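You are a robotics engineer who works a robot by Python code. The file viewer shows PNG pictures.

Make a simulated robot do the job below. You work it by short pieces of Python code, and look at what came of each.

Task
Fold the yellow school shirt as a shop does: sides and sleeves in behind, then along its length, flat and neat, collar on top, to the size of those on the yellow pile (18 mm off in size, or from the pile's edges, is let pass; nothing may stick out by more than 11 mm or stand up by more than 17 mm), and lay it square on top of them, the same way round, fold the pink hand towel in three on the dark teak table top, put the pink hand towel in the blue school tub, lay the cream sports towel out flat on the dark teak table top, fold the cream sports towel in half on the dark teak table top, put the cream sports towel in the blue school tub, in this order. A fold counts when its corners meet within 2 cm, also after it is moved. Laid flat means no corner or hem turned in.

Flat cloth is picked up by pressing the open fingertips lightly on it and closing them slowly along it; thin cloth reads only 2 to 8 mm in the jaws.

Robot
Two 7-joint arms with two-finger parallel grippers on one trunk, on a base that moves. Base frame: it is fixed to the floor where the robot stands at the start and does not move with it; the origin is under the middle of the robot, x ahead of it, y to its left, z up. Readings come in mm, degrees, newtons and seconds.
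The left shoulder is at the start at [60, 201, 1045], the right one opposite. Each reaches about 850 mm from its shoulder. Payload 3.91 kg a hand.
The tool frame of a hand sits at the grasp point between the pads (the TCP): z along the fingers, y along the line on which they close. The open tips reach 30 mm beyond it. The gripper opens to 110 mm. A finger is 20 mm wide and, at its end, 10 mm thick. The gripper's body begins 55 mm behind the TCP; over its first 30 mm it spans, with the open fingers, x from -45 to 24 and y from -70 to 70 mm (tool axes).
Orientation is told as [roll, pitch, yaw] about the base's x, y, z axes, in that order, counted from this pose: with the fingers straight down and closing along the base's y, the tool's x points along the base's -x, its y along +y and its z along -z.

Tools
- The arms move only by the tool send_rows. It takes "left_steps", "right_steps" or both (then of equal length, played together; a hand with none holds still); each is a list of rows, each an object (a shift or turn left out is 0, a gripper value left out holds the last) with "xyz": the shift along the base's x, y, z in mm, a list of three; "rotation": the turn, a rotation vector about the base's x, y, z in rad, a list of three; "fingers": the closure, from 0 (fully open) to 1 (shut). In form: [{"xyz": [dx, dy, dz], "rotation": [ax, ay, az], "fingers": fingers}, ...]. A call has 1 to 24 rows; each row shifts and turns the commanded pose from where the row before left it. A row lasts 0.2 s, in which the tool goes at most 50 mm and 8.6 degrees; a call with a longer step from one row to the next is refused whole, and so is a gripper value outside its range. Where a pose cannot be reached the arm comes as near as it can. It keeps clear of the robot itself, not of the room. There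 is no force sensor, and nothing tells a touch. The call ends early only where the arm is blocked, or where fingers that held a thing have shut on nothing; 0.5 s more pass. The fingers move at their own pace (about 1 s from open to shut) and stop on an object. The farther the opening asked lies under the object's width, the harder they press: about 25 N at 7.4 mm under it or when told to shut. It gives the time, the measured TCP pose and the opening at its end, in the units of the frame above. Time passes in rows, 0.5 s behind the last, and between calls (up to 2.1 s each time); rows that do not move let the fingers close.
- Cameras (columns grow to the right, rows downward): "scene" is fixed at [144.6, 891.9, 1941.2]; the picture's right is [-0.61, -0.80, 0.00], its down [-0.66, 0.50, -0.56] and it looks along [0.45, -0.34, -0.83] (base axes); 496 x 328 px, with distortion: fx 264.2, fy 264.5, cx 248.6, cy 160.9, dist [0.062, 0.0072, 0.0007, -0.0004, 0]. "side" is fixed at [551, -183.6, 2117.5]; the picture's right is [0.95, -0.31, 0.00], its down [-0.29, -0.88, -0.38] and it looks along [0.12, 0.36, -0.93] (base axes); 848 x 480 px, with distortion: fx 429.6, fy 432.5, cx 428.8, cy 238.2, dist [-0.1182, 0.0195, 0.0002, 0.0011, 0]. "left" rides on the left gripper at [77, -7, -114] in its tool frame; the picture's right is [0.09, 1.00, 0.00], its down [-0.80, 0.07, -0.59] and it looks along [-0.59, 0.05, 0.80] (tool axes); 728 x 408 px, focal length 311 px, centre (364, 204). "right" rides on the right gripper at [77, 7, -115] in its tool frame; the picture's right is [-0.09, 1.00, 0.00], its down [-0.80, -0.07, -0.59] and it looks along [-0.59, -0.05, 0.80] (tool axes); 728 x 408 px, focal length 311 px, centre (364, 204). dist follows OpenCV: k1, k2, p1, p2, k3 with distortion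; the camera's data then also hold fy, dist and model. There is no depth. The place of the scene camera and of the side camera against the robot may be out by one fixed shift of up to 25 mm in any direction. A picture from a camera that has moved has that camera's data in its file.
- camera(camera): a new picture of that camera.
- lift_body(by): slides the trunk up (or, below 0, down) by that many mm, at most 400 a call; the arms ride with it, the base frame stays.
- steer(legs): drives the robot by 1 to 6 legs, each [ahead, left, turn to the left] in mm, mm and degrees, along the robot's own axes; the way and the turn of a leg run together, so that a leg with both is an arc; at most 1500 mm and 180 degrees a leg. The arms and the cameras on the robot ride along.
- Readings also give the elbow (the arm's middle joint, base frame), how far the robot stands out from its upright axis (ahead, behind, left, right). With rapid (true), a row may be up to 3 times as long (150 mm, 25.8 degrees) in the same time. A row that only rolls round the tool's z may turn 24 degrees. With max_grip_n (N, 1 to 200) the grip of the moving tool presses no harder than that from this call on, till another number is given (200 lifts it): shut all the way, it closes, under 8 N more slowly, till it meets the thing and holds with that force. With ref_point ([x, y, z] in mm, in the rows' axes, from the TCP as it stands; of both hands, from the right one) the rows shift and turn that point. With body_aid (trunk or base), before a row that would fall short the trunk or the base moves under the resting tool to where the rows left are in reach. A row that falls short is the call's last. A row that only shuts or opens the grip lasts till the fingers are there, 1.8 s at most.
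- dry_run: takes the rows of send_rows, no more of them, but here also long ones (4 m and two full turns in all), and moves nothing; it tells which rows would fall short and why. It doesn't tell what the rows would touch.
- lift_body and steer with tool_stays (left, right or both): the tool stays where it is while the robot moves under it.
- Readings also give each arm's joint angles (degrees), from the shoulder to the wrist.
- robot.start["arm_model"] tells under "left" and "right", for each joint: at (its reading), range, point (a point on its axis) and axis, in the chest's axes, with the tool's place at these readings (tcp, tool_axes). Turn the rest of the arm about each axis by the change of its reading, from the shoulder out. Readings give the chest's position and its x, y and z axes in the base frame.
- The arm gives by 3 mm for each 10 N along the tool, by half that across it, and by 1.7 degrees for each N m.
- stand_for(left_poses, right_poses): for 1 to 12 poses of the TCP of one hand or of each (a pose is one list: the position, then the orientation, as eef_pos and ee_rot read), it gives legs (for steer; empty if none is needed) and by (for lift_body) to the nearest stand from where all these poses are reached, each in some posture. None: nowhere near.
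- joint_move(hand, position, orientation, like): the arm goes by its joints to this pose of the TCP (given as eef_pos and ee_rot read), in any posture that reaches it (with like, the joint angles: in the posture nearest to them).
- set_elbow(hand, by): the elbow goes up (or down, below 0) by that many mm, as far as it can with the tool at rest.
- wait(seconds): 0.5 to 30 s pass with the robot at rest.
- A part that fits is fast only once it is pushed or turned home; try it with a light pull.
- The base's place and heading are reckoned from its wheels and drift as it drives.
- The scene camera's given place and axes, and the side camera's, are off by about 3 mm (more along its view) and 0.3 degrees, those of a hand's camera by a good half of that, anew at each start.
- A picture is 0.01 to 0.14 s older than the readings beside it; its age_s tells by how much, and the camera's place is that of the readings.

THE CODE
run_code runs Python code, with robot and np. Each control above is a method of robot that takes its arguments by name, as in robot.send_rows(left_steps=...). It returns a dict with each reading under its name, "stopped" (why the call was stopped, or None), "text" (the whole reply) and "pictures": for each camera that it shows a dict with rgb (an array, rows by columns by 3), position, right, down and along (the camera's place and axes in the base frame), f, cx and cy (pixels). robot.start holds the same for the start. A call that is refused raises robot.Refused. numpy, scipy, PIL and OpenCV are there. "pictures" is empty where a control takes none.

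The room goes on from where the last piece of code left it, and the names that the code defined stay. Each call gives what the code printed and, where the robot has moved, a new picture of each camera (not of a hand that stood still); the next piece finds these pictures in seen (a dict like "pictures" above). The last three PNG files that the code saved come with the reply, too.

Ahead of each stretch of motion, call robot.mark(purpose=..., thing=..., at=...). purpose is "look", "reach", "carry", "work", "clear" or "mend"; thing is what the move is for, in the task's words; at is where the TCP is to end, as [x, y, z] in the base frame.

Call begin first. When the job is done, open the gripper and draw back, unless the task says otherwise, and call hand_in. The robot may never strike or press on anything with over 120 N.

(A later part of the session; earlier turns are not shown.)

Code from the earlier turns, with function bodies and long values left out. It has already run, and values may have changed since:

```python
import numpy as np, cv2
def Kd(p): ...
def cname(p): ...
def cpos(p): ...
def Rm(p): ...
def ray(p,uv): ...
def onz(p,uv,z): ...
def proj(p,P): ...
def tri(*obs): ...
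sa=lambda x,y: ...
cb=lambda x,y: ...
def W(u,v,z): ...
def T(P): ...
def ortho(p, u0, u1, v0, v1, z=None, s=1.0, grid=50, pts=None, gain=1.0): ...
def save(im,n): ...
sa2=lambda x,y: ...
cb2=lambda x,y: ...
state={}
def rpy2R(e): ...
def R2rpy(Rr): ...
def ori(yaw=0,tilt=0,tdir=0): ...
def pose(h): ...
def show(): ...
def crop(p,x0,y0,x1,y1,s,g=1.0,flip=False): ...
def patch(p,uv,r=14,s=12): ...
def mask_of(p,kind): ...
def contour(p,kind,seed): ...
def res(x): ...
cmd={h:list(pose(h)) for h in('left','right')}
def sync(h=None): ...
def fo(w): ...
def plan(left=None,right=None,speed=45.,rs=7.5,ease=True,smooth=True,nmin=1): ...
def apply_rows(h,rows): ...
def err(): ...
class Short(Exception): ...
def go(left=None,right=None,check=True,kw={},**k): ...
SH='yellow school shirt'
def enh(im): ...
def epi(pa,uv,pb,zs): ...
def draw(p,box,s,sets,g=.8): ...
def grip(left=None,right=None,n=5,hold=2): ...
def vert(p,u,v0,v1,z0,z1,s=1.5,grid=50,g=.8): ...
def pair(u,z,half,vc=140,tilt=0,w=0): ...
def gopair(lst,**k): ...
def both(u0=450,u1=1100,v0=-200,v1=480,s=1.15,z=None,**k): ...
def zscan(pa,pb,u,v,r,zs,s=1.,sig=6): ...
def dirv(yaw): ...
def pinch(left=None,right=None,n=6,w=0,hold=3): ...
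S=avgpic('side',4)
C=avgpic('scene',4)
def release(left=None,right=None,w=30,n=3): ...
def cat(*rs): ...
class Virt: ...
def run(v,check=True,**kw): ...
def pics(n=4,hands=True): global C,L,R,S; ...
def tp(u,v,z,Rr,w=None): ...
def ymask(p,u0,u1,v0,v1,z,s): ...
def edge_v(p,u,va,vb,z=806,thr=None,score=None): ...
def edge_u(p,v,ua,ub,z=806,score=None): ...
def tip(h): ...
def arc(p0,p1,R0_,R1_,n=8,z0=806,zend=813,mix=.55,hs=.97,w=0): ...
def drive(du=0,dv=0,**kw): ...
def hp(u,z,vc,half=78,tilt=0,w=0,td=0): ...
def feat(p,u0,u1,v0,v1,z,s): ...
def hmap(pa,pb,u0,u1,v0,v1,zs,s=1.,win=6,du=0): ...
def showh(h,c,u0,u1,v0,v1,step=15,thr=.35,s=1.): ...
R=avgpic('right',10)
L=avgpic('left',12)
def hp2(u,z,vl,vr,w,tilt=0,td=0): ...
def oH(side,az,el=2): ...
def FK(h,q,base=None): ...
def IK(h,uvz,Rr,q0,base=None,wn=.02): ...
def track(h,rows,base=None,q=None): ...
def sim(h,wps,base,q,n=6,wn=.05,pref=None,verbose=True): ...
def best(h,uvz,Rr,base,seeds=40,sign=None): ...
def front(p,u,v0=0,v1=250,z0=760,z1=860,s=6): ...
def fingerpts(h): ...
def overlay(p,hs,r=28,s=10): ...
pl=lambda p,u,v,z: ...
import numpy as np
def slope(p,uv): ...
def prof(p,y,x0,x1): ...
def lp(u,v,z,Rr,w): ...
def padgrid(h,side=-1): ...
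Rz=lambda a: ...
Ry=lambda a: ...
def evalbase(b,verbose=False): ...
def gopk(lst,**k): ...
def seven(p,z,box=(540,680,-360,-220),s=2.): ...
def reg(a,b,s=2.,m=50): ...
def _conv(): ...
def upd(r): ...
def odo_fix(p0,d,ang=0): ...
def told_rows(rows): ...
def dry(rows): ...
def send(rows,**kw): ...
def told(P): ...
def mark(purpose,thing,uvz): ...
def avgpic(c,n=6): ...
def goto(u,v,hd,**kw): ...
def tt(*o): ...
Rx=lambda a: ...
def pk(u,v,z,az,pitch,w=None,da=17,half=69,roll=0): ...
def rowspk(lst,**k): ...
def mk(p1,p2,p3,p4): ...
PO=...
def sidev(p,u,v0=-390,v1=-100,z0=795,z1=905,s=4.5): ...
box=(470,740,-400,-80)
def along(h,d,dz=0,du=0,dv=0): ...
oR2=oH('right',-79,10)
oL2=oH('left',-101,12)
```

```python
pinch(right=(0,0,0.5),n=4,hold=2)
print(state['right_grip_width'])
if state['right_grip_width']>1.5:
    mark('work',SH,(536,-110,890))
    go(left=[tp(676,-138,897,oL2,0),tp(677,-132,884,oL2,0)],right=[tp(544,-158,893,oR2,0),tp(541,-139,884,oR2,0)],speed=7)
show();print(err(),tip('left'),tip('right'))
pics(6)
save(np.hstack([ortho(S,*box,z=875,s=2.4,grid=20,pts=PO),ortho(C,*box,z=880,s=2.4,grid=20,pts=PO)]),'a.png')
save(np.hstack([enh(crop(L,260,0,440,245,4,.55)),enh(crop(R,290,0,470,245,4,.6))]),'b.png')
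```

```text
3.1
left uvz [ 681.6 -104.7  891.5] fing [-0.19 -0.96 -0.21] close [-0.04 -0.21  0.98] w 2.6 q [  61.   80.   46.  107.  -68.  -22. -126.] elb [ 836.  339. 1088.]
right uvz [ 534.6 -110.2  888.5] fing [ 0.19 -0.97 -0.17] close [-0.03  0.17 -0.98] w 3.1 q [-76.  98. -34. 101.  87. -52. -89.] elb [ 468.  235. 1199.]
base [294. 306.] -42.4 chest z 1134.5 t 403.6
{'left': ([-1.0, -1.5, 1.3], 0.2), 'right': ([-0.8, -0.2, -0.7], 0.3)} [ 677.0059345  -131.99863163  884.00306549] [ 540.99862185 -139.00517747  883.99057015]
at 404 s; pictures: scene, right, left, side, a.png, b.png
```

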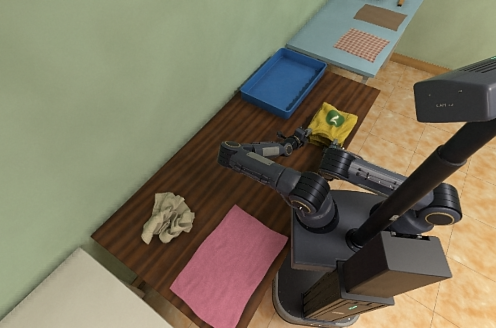

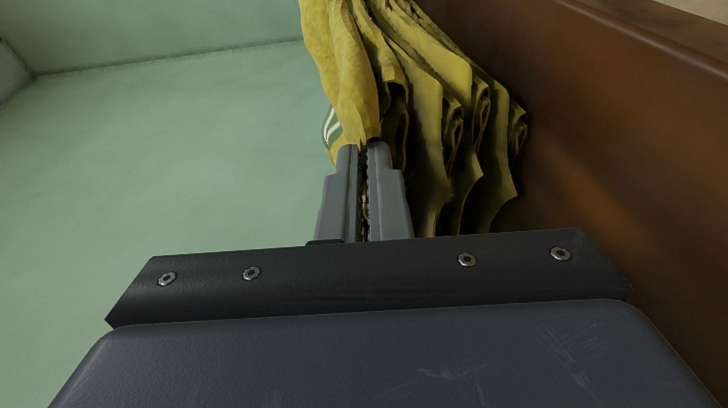

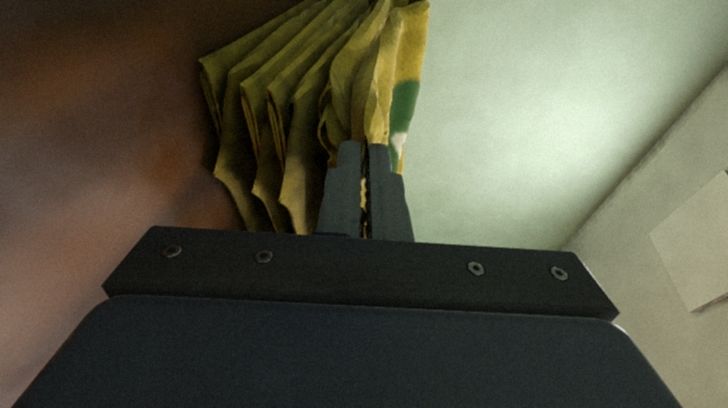

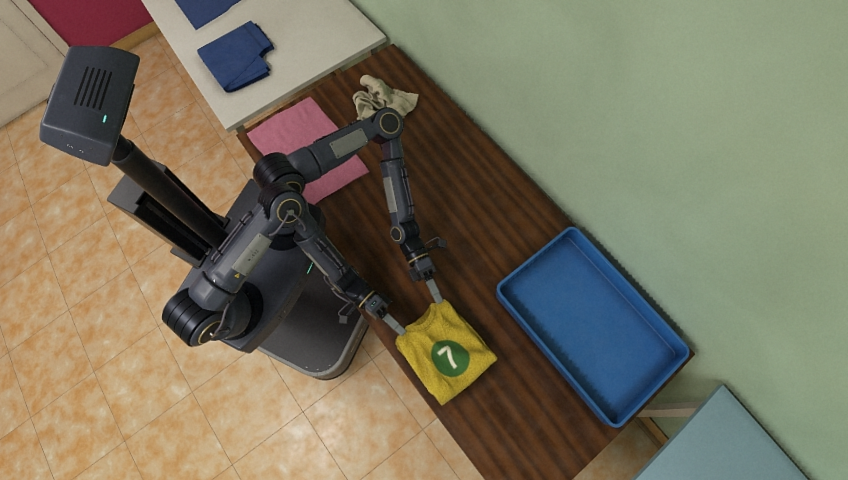

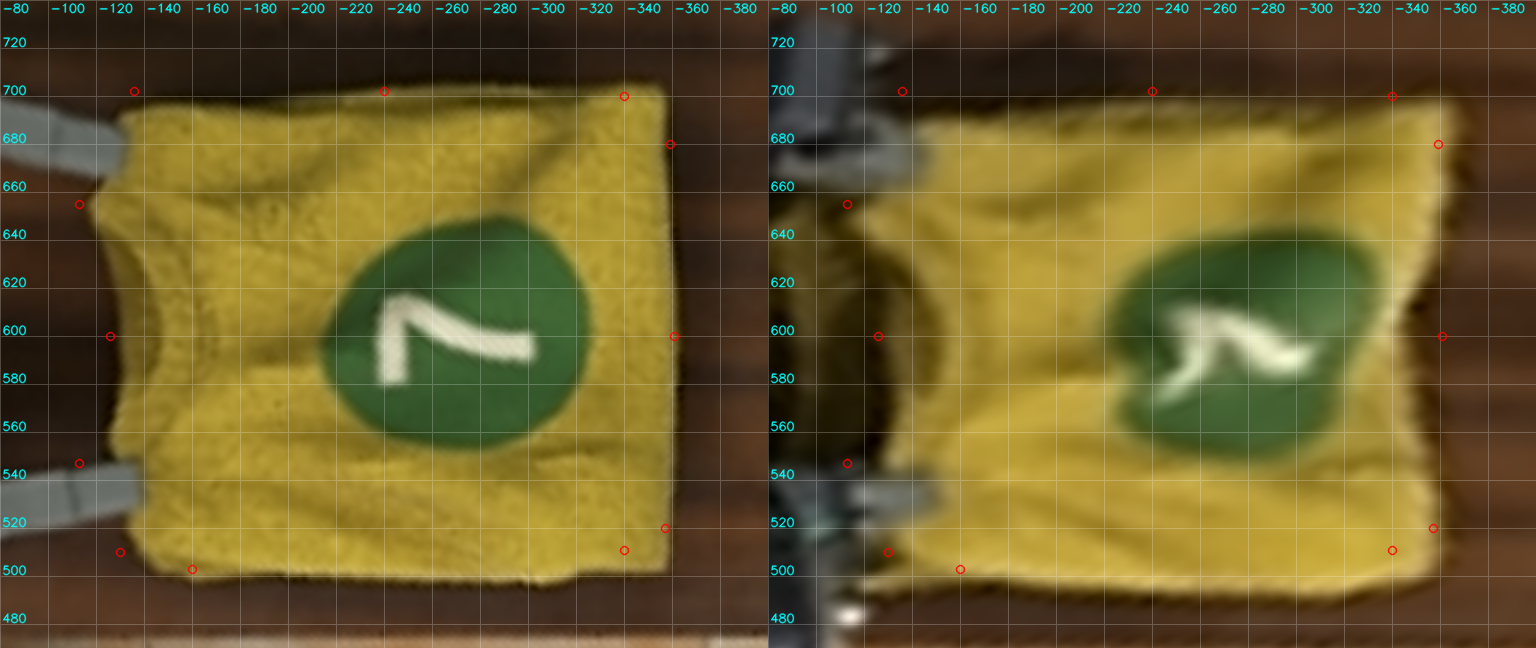

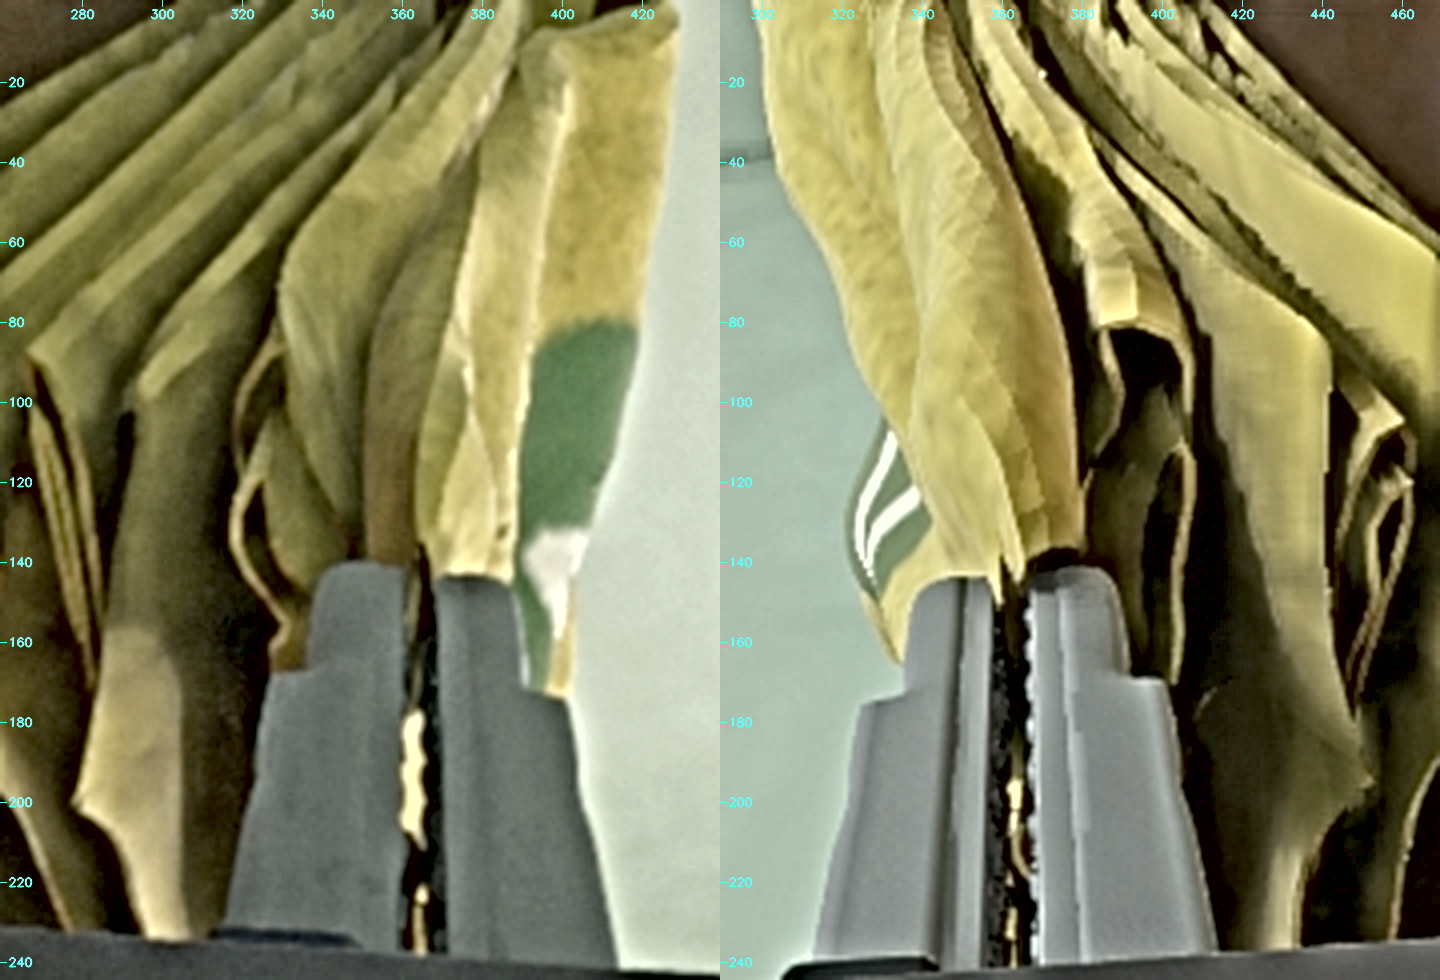

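```python
pics(12)
zs=list(np.arange(845,915,2.))
h_,c_=hmap(S,C,490,715,-370,-110,zs,du=-5,win=5)
showh(h_,c_,490,715,-370,-110,step=12)
box=(480,730,-385,-95)
save(np.hstack([enh(ortho(S,*box,z=875,s=2.7,grid=0)),enh(ortho(C,*box,z=880,s=2.7,grid=0))]),'a.png')
save(np.vstack([enh(crop(L,260,0,480,200,4,.55)),enh(crop(R,260,0,480,200,4,.6))]),'b.png')
print(T(cpos(L)),T(cpos(R)))
```

```text
-110 -122 -134 -146 -158 -170 -182 -194 -206 -218 -230 -242 -254 -266 -278 -290 -302 -314 -326 -338 -350 -362
 715     .    .    .    .    .    .    .    .    .    .    .    .    .    .    .    .    .    .    .   44   42    .
 703     .    .    .    .   60   46    .   54   64   54   48   42   84   84   74   68   68   72   94   90   86   86
 691     .    .   84   76   86   76   64   58   52   50   68   82   70   78   74   62   68   52   90   88   84   88
 679     .    .   86   88  108   78   68   70   66   72   74  110   94   94   76   74   76   84   92    .   82    .
 667    68   76    .   56   86   86   70   76   76   76   80   90   74    .   46   78   78   90    .   82   82   84
 655    70   74   80   82   84   88   80   82   82   84   76   72   74   72   78   78   90   96    .    .   76   80
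 643     .   78   76   80   82   88   88   82    .    .   72   74   78   88   82   86   94   96    .    .   74   78
 631    80   78   76   80   58   82    .   82   82   76   74   76   78   92   92   90   92   92   98    .   68   72
 619     .   92   78   80   80   62   84    .   78   76   78   80   92   98   98    .   92   88   58    .   62   64
 607     .    .   74  100  102   80   82   78   78   78   82   88   92   96   96   90   82  104   82    .   60   64
 595     .    .   96   80  100   78   80   88   90   90   88   90   92   90   84   82   80    .   74   88   64   48
 583     .    .   94   80   82   84   86   88   90   92   82   60   60   84   76   70   80   72   74    .   64   68
 571     .    .   78   80   80   84   86   86   80   78   80   84   82   84   78   72   76   78   78   58   64   68
 559     .    .   78   54   80   80   80   84   80   78   78   82   86   90   80   78   80   80   80   76   70   72
 547     .    .   78   84   78   74   80   82   82   84   84   82   86   84   84   84   82   90   86   78   72   74
 535     .    .    .   86    .   80   78   74   76   76   84   84   86   98   92   92   92   94    .    .   74   78
 523     .    .   76   78   58   82   76   76   76   76   76   74   74   88   88   96   96   94   42    .   76   80
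 511     .    .    .   82  108   42   92   82   82   80   76   76   72   88   86   88   76   84   84   70   58   78
 499     .    .    .   42  106  110   86   70   64   66   72   64   66   56   56   66   74   86   86   82   70   72
[779.05454753  -8.98031709 908.4       ] [437.31013498 -13.27059523 900.7       ]
at 404 s; pictures: a.png, b.png
```

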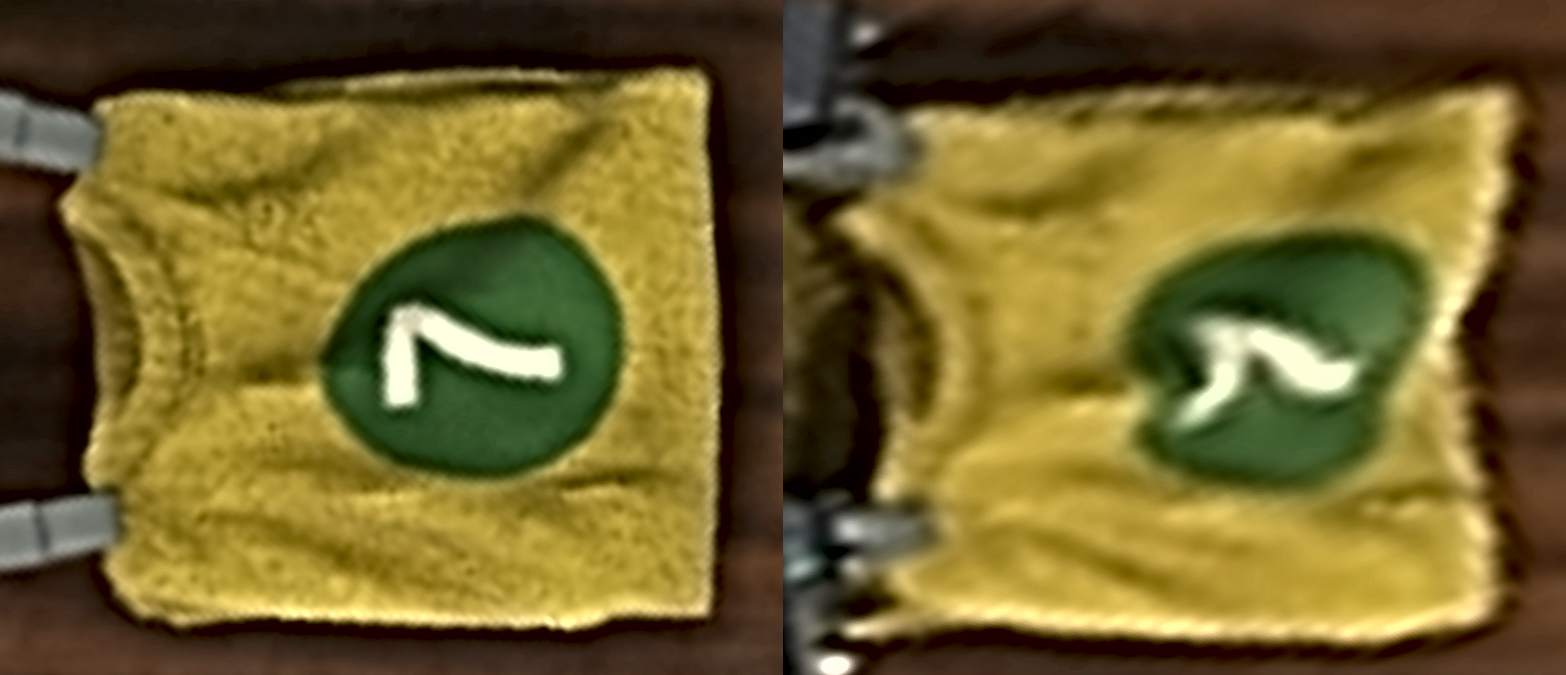

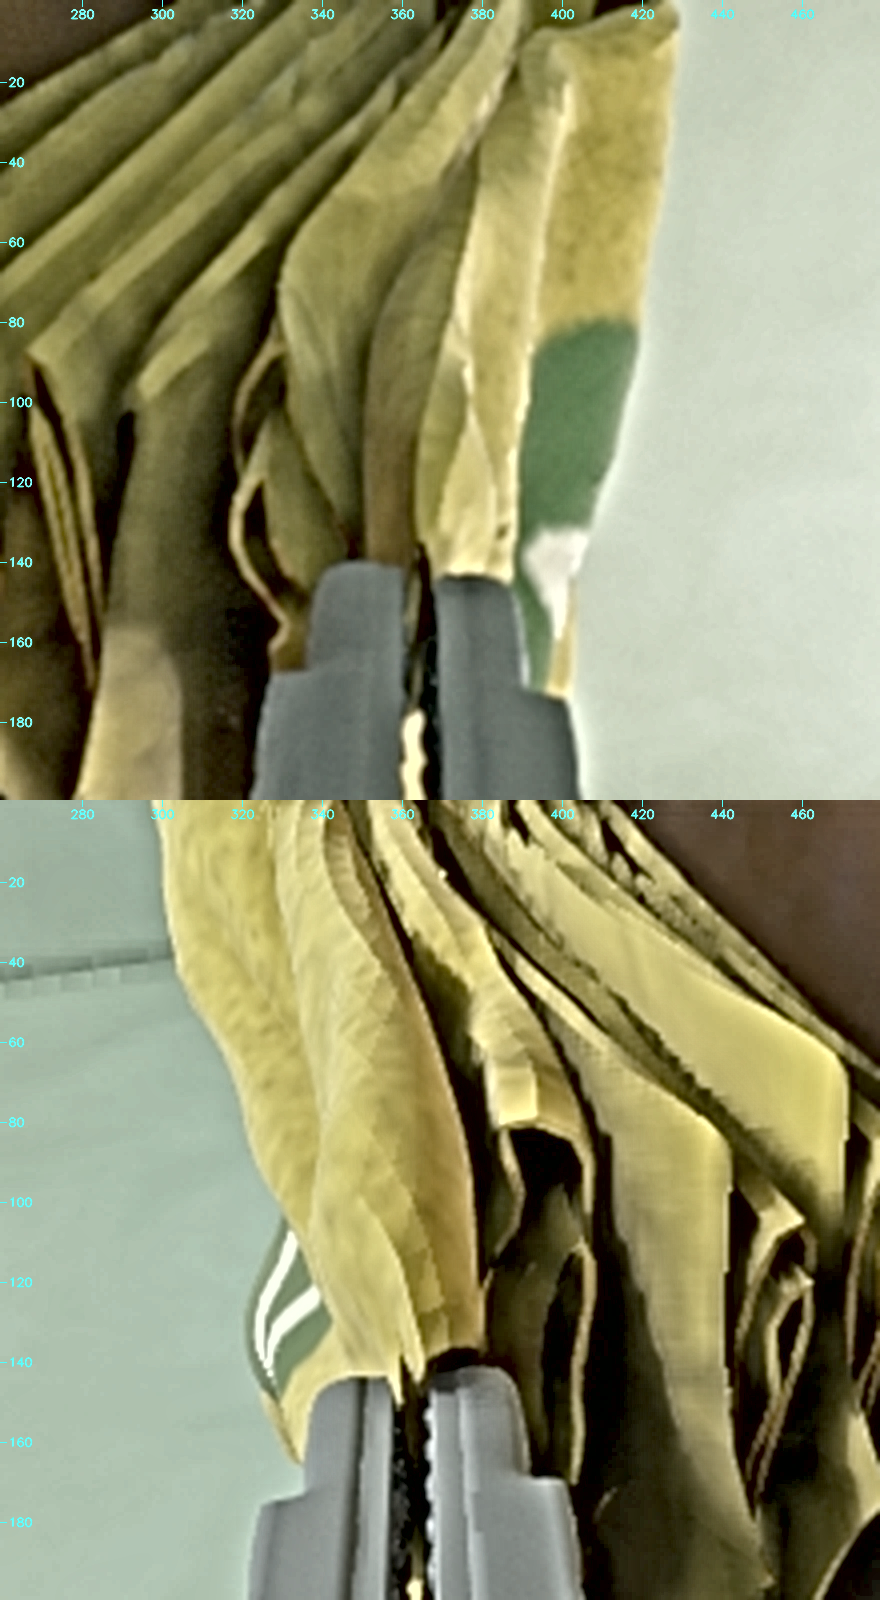

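```python
go(left=[tp(680,-128,871,oL2,0)],right=[tp(544,-143,871,oR2,0)],speed=5)
show();print(err(),tip('left'),tip('right'))
def packet(n=10):
    pics(n)
    h_,c_=hmap(S,C,490,715,-370,-110,list(np.arange(845,915,2.)),du=-5,win=5)
    showh(h_,c_,490,715,-370,-110,step=12)
    box=(480,730,-385,-95)
    save(np.hstack([ortho(S,*box,z=872,s=2.7,grid=20,pts=PO),enh(ortho(C,*box,z=880,s=2.7,grid=0))]),'a.png')
    save(np.hstack([enh(crop(L,260,0,460,240,3.8,.55)),enh(crop(R,270,0,470,240,3.8,.6))]),'b.png')
packet()
```

```text
left uvz [684.5 -99.8 878.1] fing [-0.19 -0.96 -0.21] close [-0.04 -0.21  0.98] w 2.6 q [  62.   82.   46.  106.  -73.  -21. -124.] elb [ 834.  346. 1075.]
right uvz [ 538.  -113.7  875.6] fing [ 0.19 -0.97 -0.17] close [-0.03  0.17 -0.98] w 3.1 q [-75. 100. -34.  99.  87. -52. -89.] elb [ 471.  229. 1187.]
base [294. 306.] -42.4 chest z 1134.5 t 405.3
{'left': ([-1.1, -0.6, 0.9], 0.2), 'right': ([-0.4, 0.3, -0.6], 0.3)} [ 680.00277068 -127.99948635  871.01248504] [ 543.99870353 -142.99550452  871.00057015]
      -110 -122 -134 -146 -158 -170 -182 -194 -206 -218 -230 -242 -254 -266 -278 -290 -302 -314 -326 -338 -350 -362
 715     .    .    .    .    .    .    .    .    .    .    .    .    .   42    .    .    .    .   42   42   42    .
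 703     .    .    .   56   46   42   66   52   42   56   60   84   74   56   50   46   72   98   80   88   78   86
 691     .    .   70   70   54   70   56   52   68   68   68   72   68   54   72   74   72   72   82   78   78   82
 679     .    .   76  108   96  100   94   70   72   72   78  108  106   94   92  110   76   80   80    .   78    .
 667    60   64   72   72   70   72   66   74   76   80   82    .   72   74   66   78   84   90    .   76   76   80
 655    44   64   66   70   72   94    .    .   82   84   76   74   76   90   86   80   88   94  106    .   74   78
 643     .  104  110   72   80   82    .   86   84   82   78   78   80   92   86   80   88   92   90    .   72   76
 631    72   42   42  100   80   82   82   84   82   82   82   80   88   90   96   86   90   90   90    .   66   70
 619    72   72   72   74   76   76   78   80   78   80   80   80   86   88   92   92   86   82   84    .   62   64
 607     .    .   70   94   98   76   80   76   74   76   76   76   82   84   88   90   84   84   78  104   62   64
 595     .    .  110   70   72   74   74   76   72   58   78   78   82   82   80   80   80    .   72    .   64   66
 583     .    .  108   70   72   74   46   80   80   82   78   78   80   82   78   74   80   74   74   72   64   66
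 571     .    .   68   68   72   74   76   80   76   76   78   80   80   84   68   72   76   80   80   98   66   70
 559     .    .   64   68   68   72    .    .   78   76   78   78   82   88   78   76   80   82   82   76   70   70
 547     .    .    .   72    .   66   68   72   74  110   80   80   82   84   82   84   86   90   86   80   72   74
 535     .    .    .   72    .    .    .    .   72   72   76   84   88   84   88   88   92   92    .    .   74   76
 523     .   66   64   66   72   74   76   66   72   74   74   72   72   74   84   90   96   94   42    .   74   80
 511     .    .    .   88  110    .   84   76   72   82   74   74  110   86   86   88   76   86   84   72   58   78
 499    70   54    .   96  106  110   42   70   64   66   70   64   68   56   48   76   68   86   86   80   66   56
at 405 s; pictures: scene, right, left, side, a.png, b.png
```

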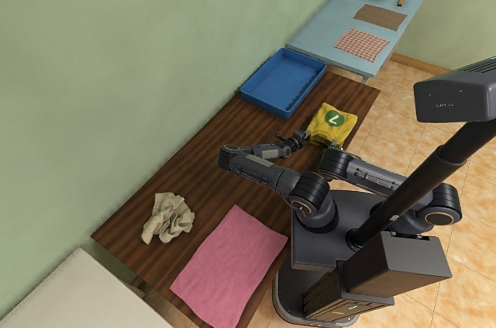

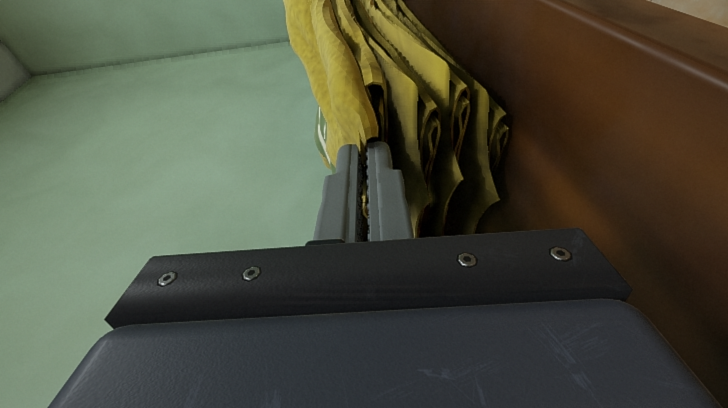

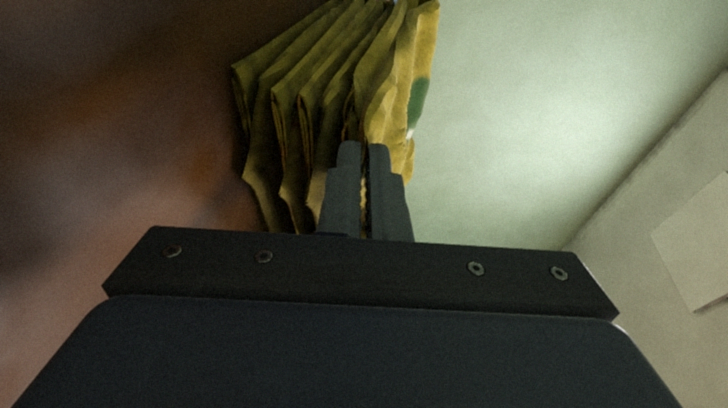

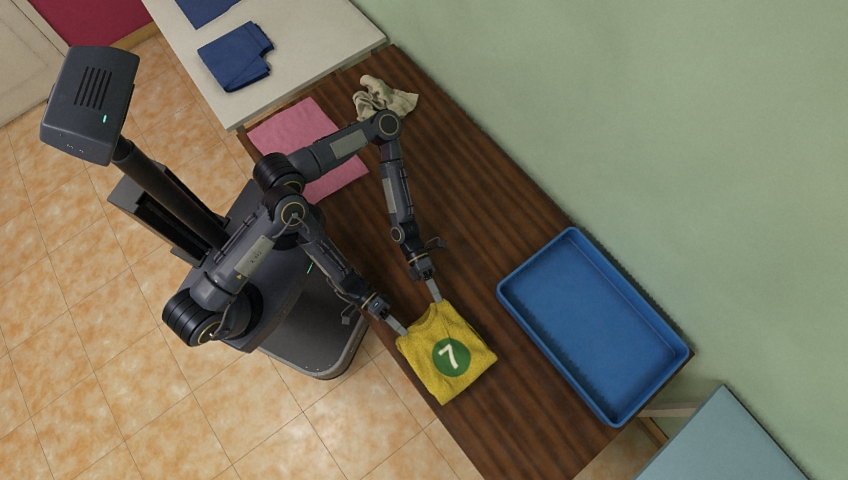

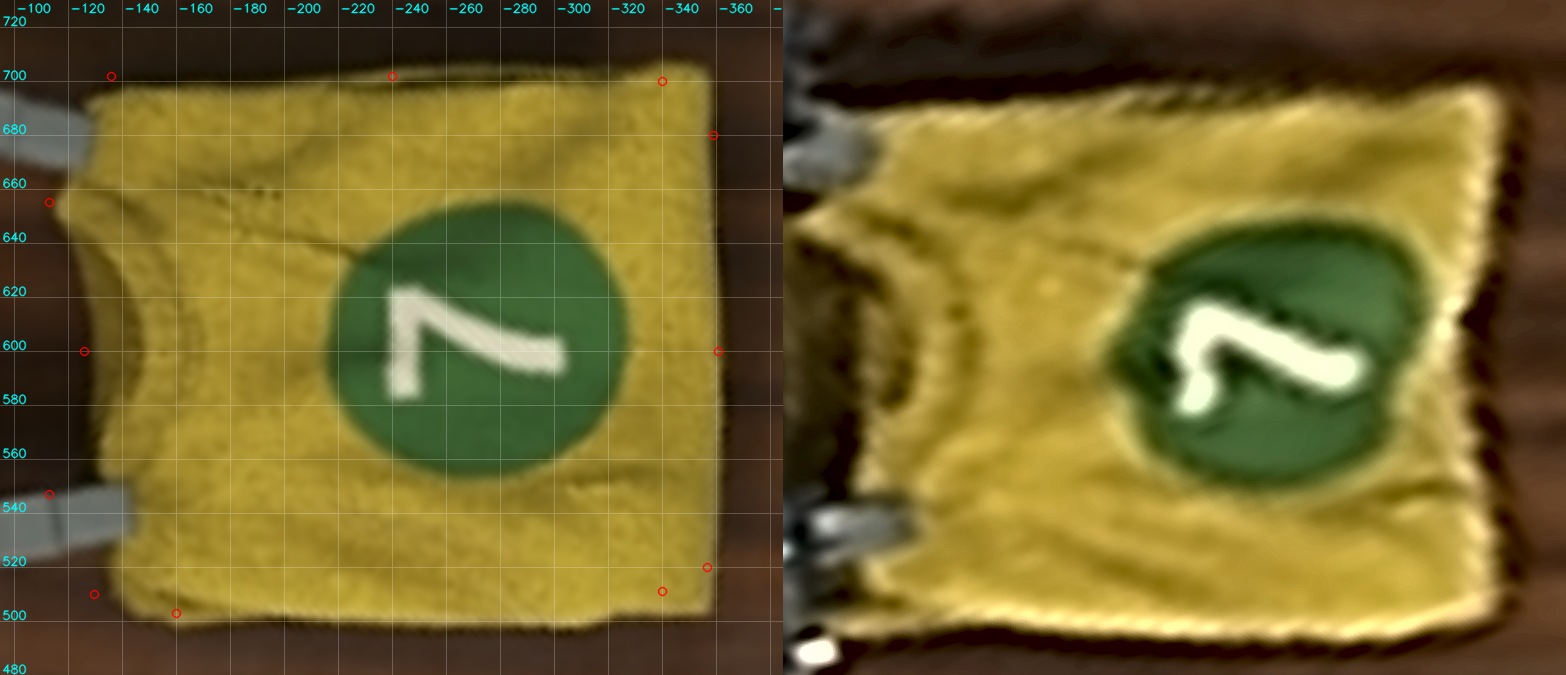

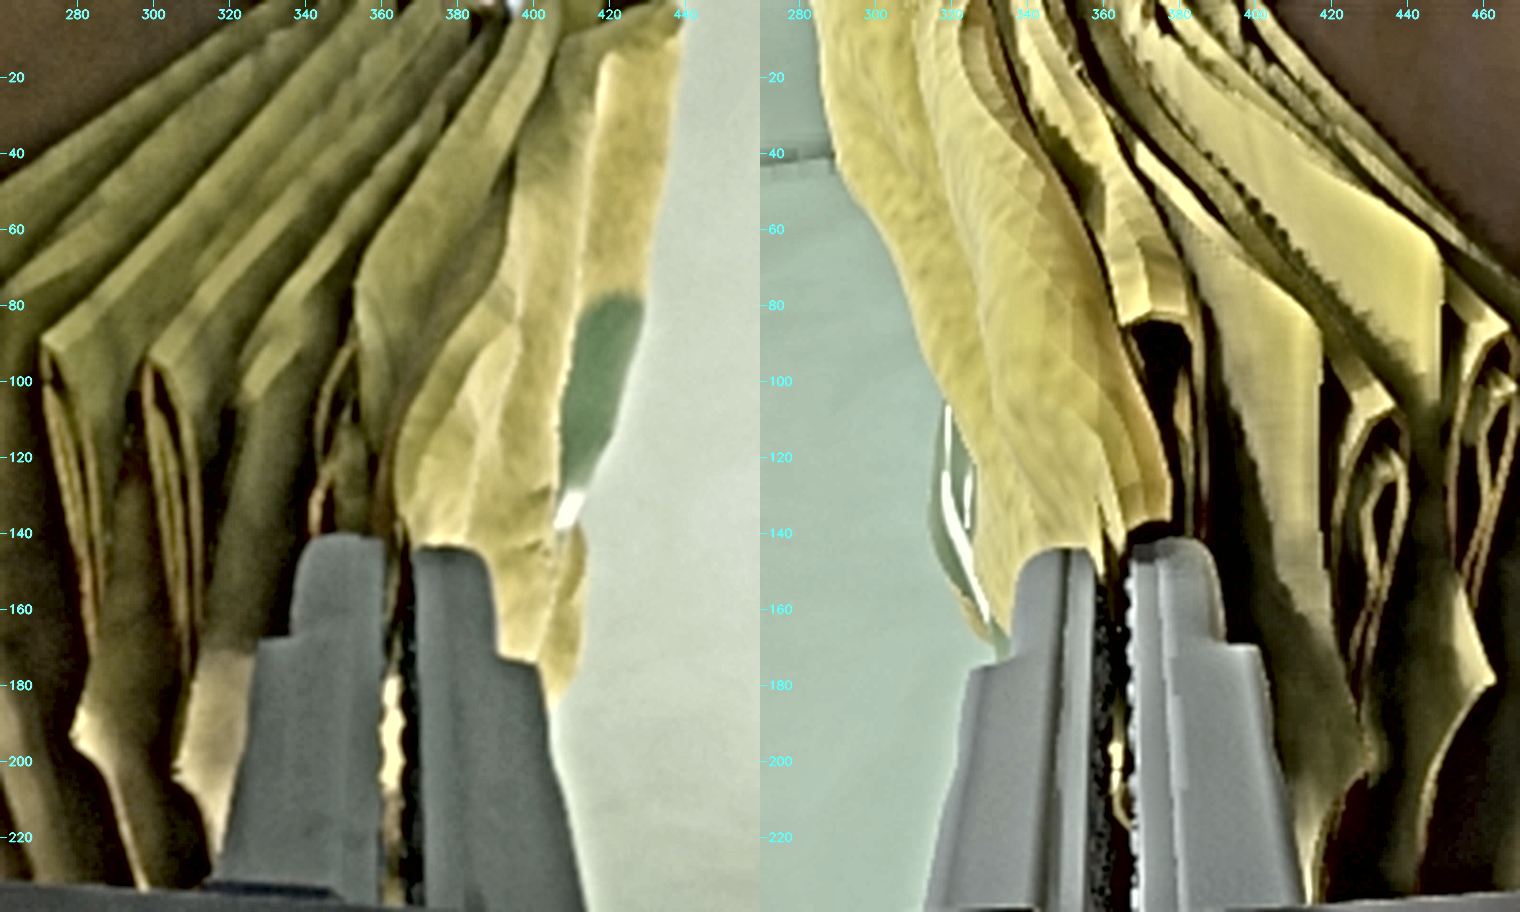

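```python
go(left=[tp(681,-133,868,oL2,0)],right=[tp(545,-148,868,oR2,0)],speed=3)
print(err())
packet(12)
```

```text
{'left': ([-0.9, -1.4, 0.9], 0.2), 'right': ([-0.8, 0.6, -0.6], 0.3)}
      -110 -122 -134 -146 -158 -170 -182 -194 -206 -218 -230 -242 -254 -266 -278 -290 -302 -314 -326 -338 -350 -362
 715     .    .    .    .    .    .    .    .    .    .    .    .    .   42    .    .    .    .    .   42   42   44
 703     .    .    .   58   46   42   60   50   42   56   56   84   64   56   42   58   70   66   84   86   80   84
 691     .    .   60   70   84   72   60   50   66   66   70   74   90   82   74   74   68   66   86   86   74   80
 679     .    .    .   96  110  110   96   66   70   70   78  108  104   96  110  110   76   80   86    .   76   78
 667    86   42    .   72   70   76   76   80   74   78   80   78   74   72   64   78   78   86   86    .   76   80
 655     .   42   66   66   68   76   80   82   78   84   78   74   76   76   84   74   84   90  102    .   72   76
 643     .   72   58   70   74   76   86   84   84   82   78   76   78   90   82   70   84   88   88    .   72   76
 631    72   56  110   96   74   78   84   84   82   80   80   80   86   88   88   84   86   86   88    .   66   72
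 619    70   70   72   96   72   74   82   58   80   80   80   80   84   86   88   90   86   84   84    .   64   64
 607     .    .   70   96   96   74    .   74   72   74   74   74   78   78   86   88   82   82  102   84   60   62
 595     .    .   70   96   50   72   50   74   76   76  110   76   80   80   80   80   80   82   72   84    .   62
 583     .    .   72   56   70   72   76   78   78   80   84   78   82   82   78   76   78   74   72   72   64   64
 571     .    .   72   64   68   70   78   74   76   80   82   82   84   82   82   72   76   78   78   96   64   66
 559     .    .   62   64   66   68    .   80   76   78   78   80   84   86   84   80   80   82   80   74   68   70
 547     .    .    .   62   68   64   62   68   70  100   80   80   80   84   86   86   86   88   86   78   70   72
 535     .    .    .    .   70    .   72  110   72   70   74   76   80   80   86   86   90   90    .    .   74   76
 523     .    .   90   92   68   78   72   72   70   72   74   70  104   72   78   82   92   92    .    .   72   78
 511     .    .    .   48  108    .   82   78   74   80   76   74  110   74   78   86   74   68   82   74   58   76
 499    70    .    .   82  104  110   42   70   64   66   68   68   60   54   42   66   68   84   94   82   70   70
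at 407 s; pictures: scene, right, left, side, a.png, b.png
```

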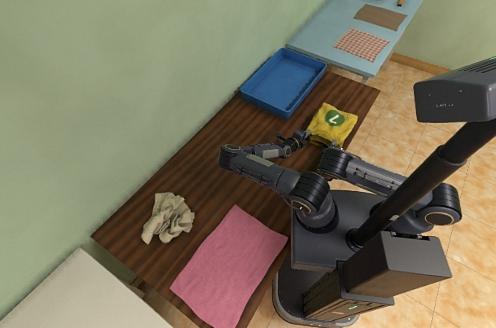

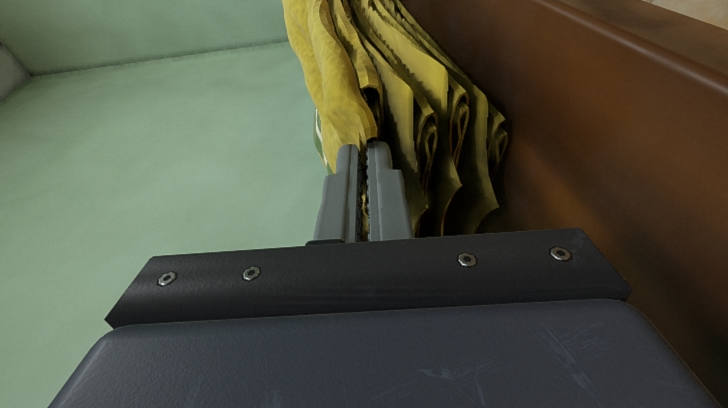

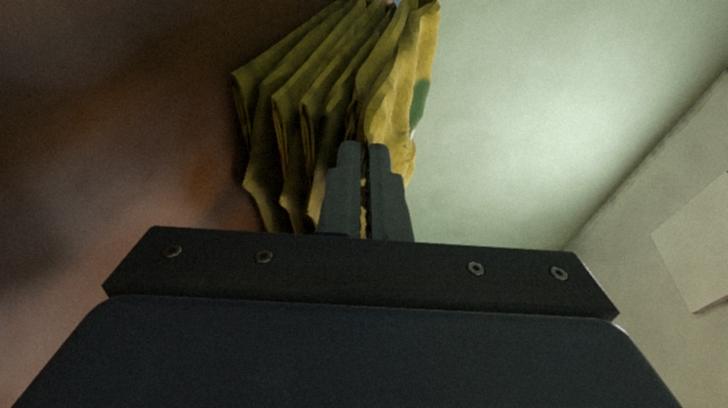

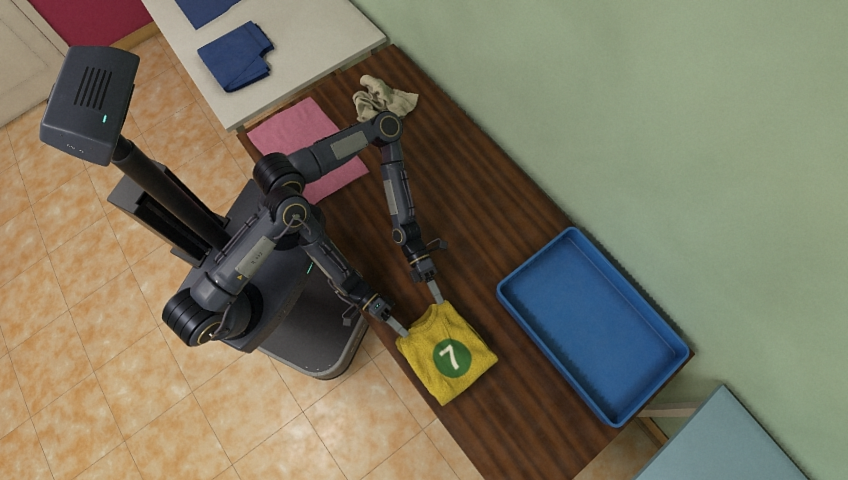

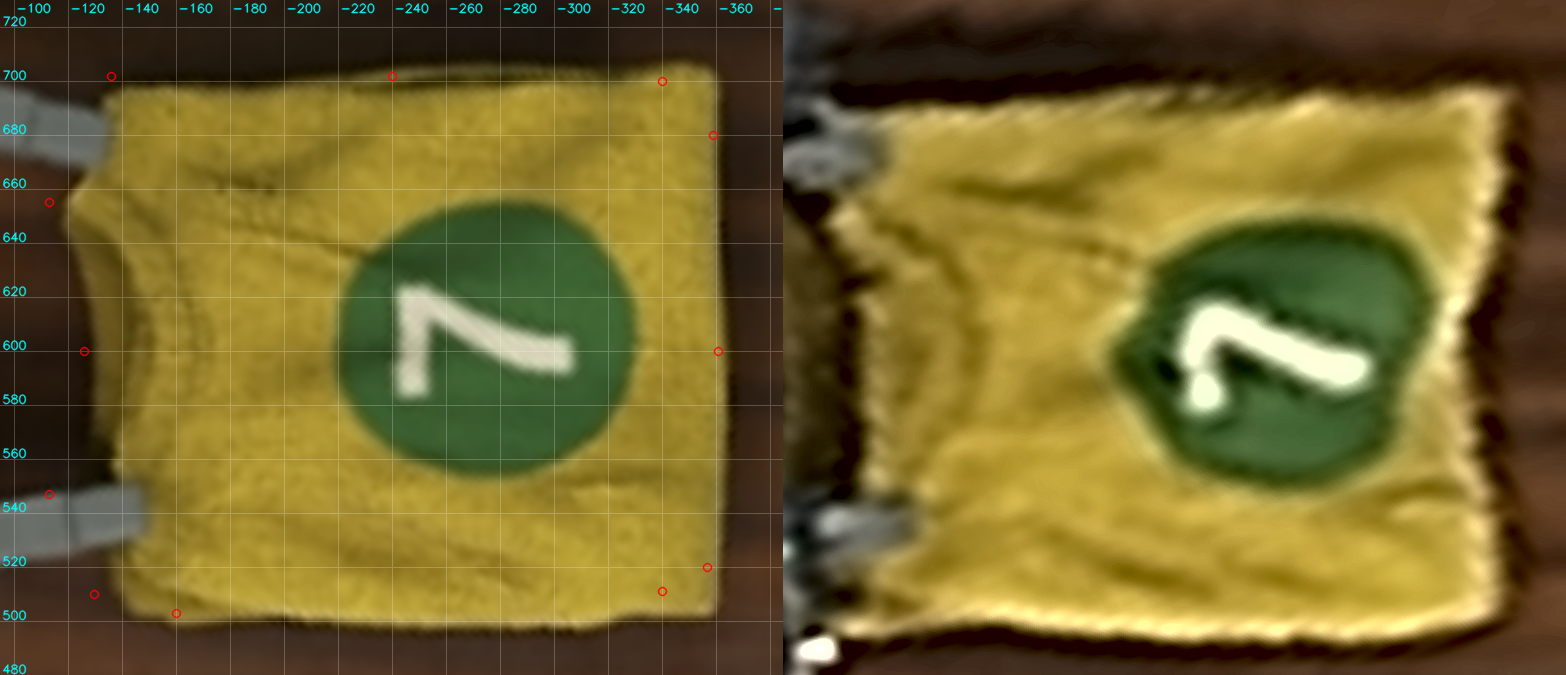

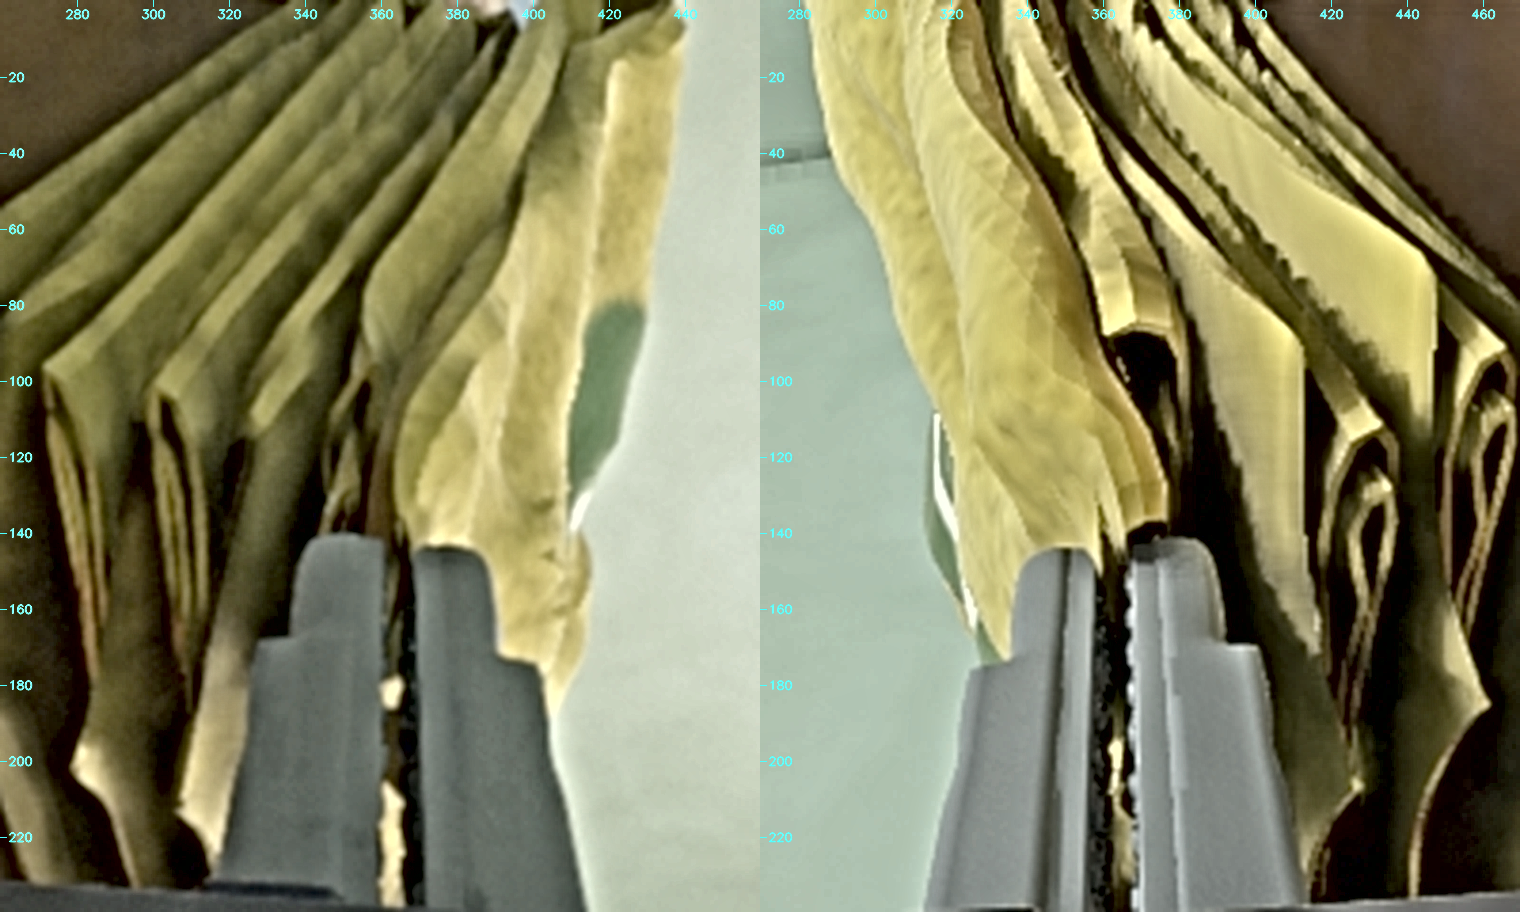

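```python
def skyline(p,side,ys=range(4,170,8)):
    im=cv2.GaussianBlur(p['rgb'].astype(np.float32),(0,0),.7);out=[]
    for y in ys:
        row=im[y]
        xs=np.arange(480,380,-1) if side=='left' else np.arange(250,350)
        bg=row[xs[:4]].mean(0);b=row[xs,2]/bg[2]
        i=int(np.argmax(b<.72))
        if i==0: continue
        x=xs[i-1]+(xs[i]-xs[i-1])*(b[i-1]-.72)/(b[i-1]-b[i])
        v=T(ray(p,(x,y))[0]);c=T(cpos(p))
        pts=[c+v*(vv-c[1])/v[1] for vv in(-200,-300)]
        out.append((y,[int(round(a)) for a in(pts[0][0],pts[0][2]-802.5,pts[1][0],pts[1][2]-802.5)]))
    return out
print(T(cpos(L)),T(cpos(R)))
print('y: u,h at v=-200 ; u,h at v=-300')
for a in skyline(L,'left'): print('L',a)
for a in skyline(R,'right'): print('R',a)
```

```text
[782.89406776  -9.56176739 892.        ] [441.34451141 -21.6116867  884.9       ]
y: u,h at v=-200 ; u,h at v=-300
L (4, [737, 89, 712, 88])
L (12, [733, 89, 707, 89])
L (20, [729, 90, 701, 90])
L (28, [725, 90, 695, 91])
L (36, [721, 91, 689, 91])
L (44, [717, 91, 683, 92])
L (52, [713, 91, 676, 92])
L (60, [708, 91, 669, 92])
L (68, [704, 91, 662, 92])
L (76, [699, 92, 655, 93])
L (84, [694, 93, 647, 94])
L (92, [689, 92, 639, 94])
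L (100, [683, 92, 631, 93])
L (108, [677, 92, 622, 93])
L (116, [671, 92, 613, 93])
L (124, [665, 90, 603, 90])
L (132, [658, 87, 592, 85])
L (140, [651, 89, 582, 89])
L (148, [645, 92, 572, 94])
L (156, [638, 93, 561, 95])
L (164, [630, 94, 550, 96])
R (4, [484, 88, 508, 91])
R (12, [488, 87, 514, 90])
R (20, [491, 90, 519, 94])
R (28, [495, 90, 525, 94])
R (36, [499, 90, 531, 94])
R (44, [503, 86, 538, 88])
R (52, [507, 88, 544, 91])
R (60, [511, 87, 550, 89])
R (68, [516, 86, 557, 89])
R (76, [520, 86, 565, 89])
R (84, [525, 87, 572, 89])
R (92, [530, 86, 580, 88])
R (100, [535, 85, 588, 86])
R (108, [541, 84, 597, 84])
R (116, [546, 84, 605, 85])
R (124, [552, 85, 614, 86])
R (132, [559, 83, 625, 83])
R (140, [564, 89, 633, 93])
R (148, [571, 89, 643, 93])
R (156, [578, 87, 655, 90])
R (164, [586, 84, 667, 85])
at 407 s; pictures: none, as the robot has not moved
```

```python
def toph(th,Rl,pitch,dv=0):
    o={}
    for h,u,dR,az in(('left',680,0,-101),('right',544,-15,-79)):
        r=Rl+dR
        o[h]=tp(u,-352+dv+r*np.cos(np.radians(th)),862+r*np.sin(np.radians(th)),oH(h,az,pitch),0)
    return o
def rowsth(lst,**k):
    P=[toph(*a) for a in lst]
    return plan(left=[p['left'] for p in P],right=[p['right'] for p in P],**k)
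up=[(20,221,14),(45,223,18),(68,231,28),(85,246,35)]
ok=None
for sp in(24,22,20,26,18):
    rows=rowsth(up,speed=sp,rs=4.5);t=dry(rows)['text'];print(sp,len(rows['left']),t[:120])
    if 'every row' in t: ok=rows;break
if ok:
    mark('work',SH,(683,-305,1125))
    send(ok);show();print(err())
    pics(4)
    save(np.vstack([L['rgb'],R['rgb']]),'a.png')
    save(np.hstack([crop(S,390,295,520,425,5.4),crop(C,290,65,380,155,702/90)]),'b.png')
```

```text
24 16 every row is in reach
left uvz [ 683.5 -307.5 1125.8] fing [-0.16 -0.81 -0.57] close [-0.11 -0.56  0.82] w 2.5 q [   9.   52.   34.   67.  -29.   24. -112.] elb [ 724.  165. 1313.]
right uvz [ 538.9 -307.8 1109.2] fing [ 0.16 -0.81 -0.57] close [-0.1   0.56 -0.82] w 3.0 q [ -46.   50.  -34.   87.  109.  -27. -171.] elb [ 321.   44. 1401.]
base [294. 306.] -42.4 chest z 1134.6 t 410.3
{'left': ([-1.2, -1.0, 1.5], 0.1), 'right': ([-0.5, -0.1, -0.1], 0.5)}
at 412 s; pictures: scene, right, left, side, a.png, b.png
```

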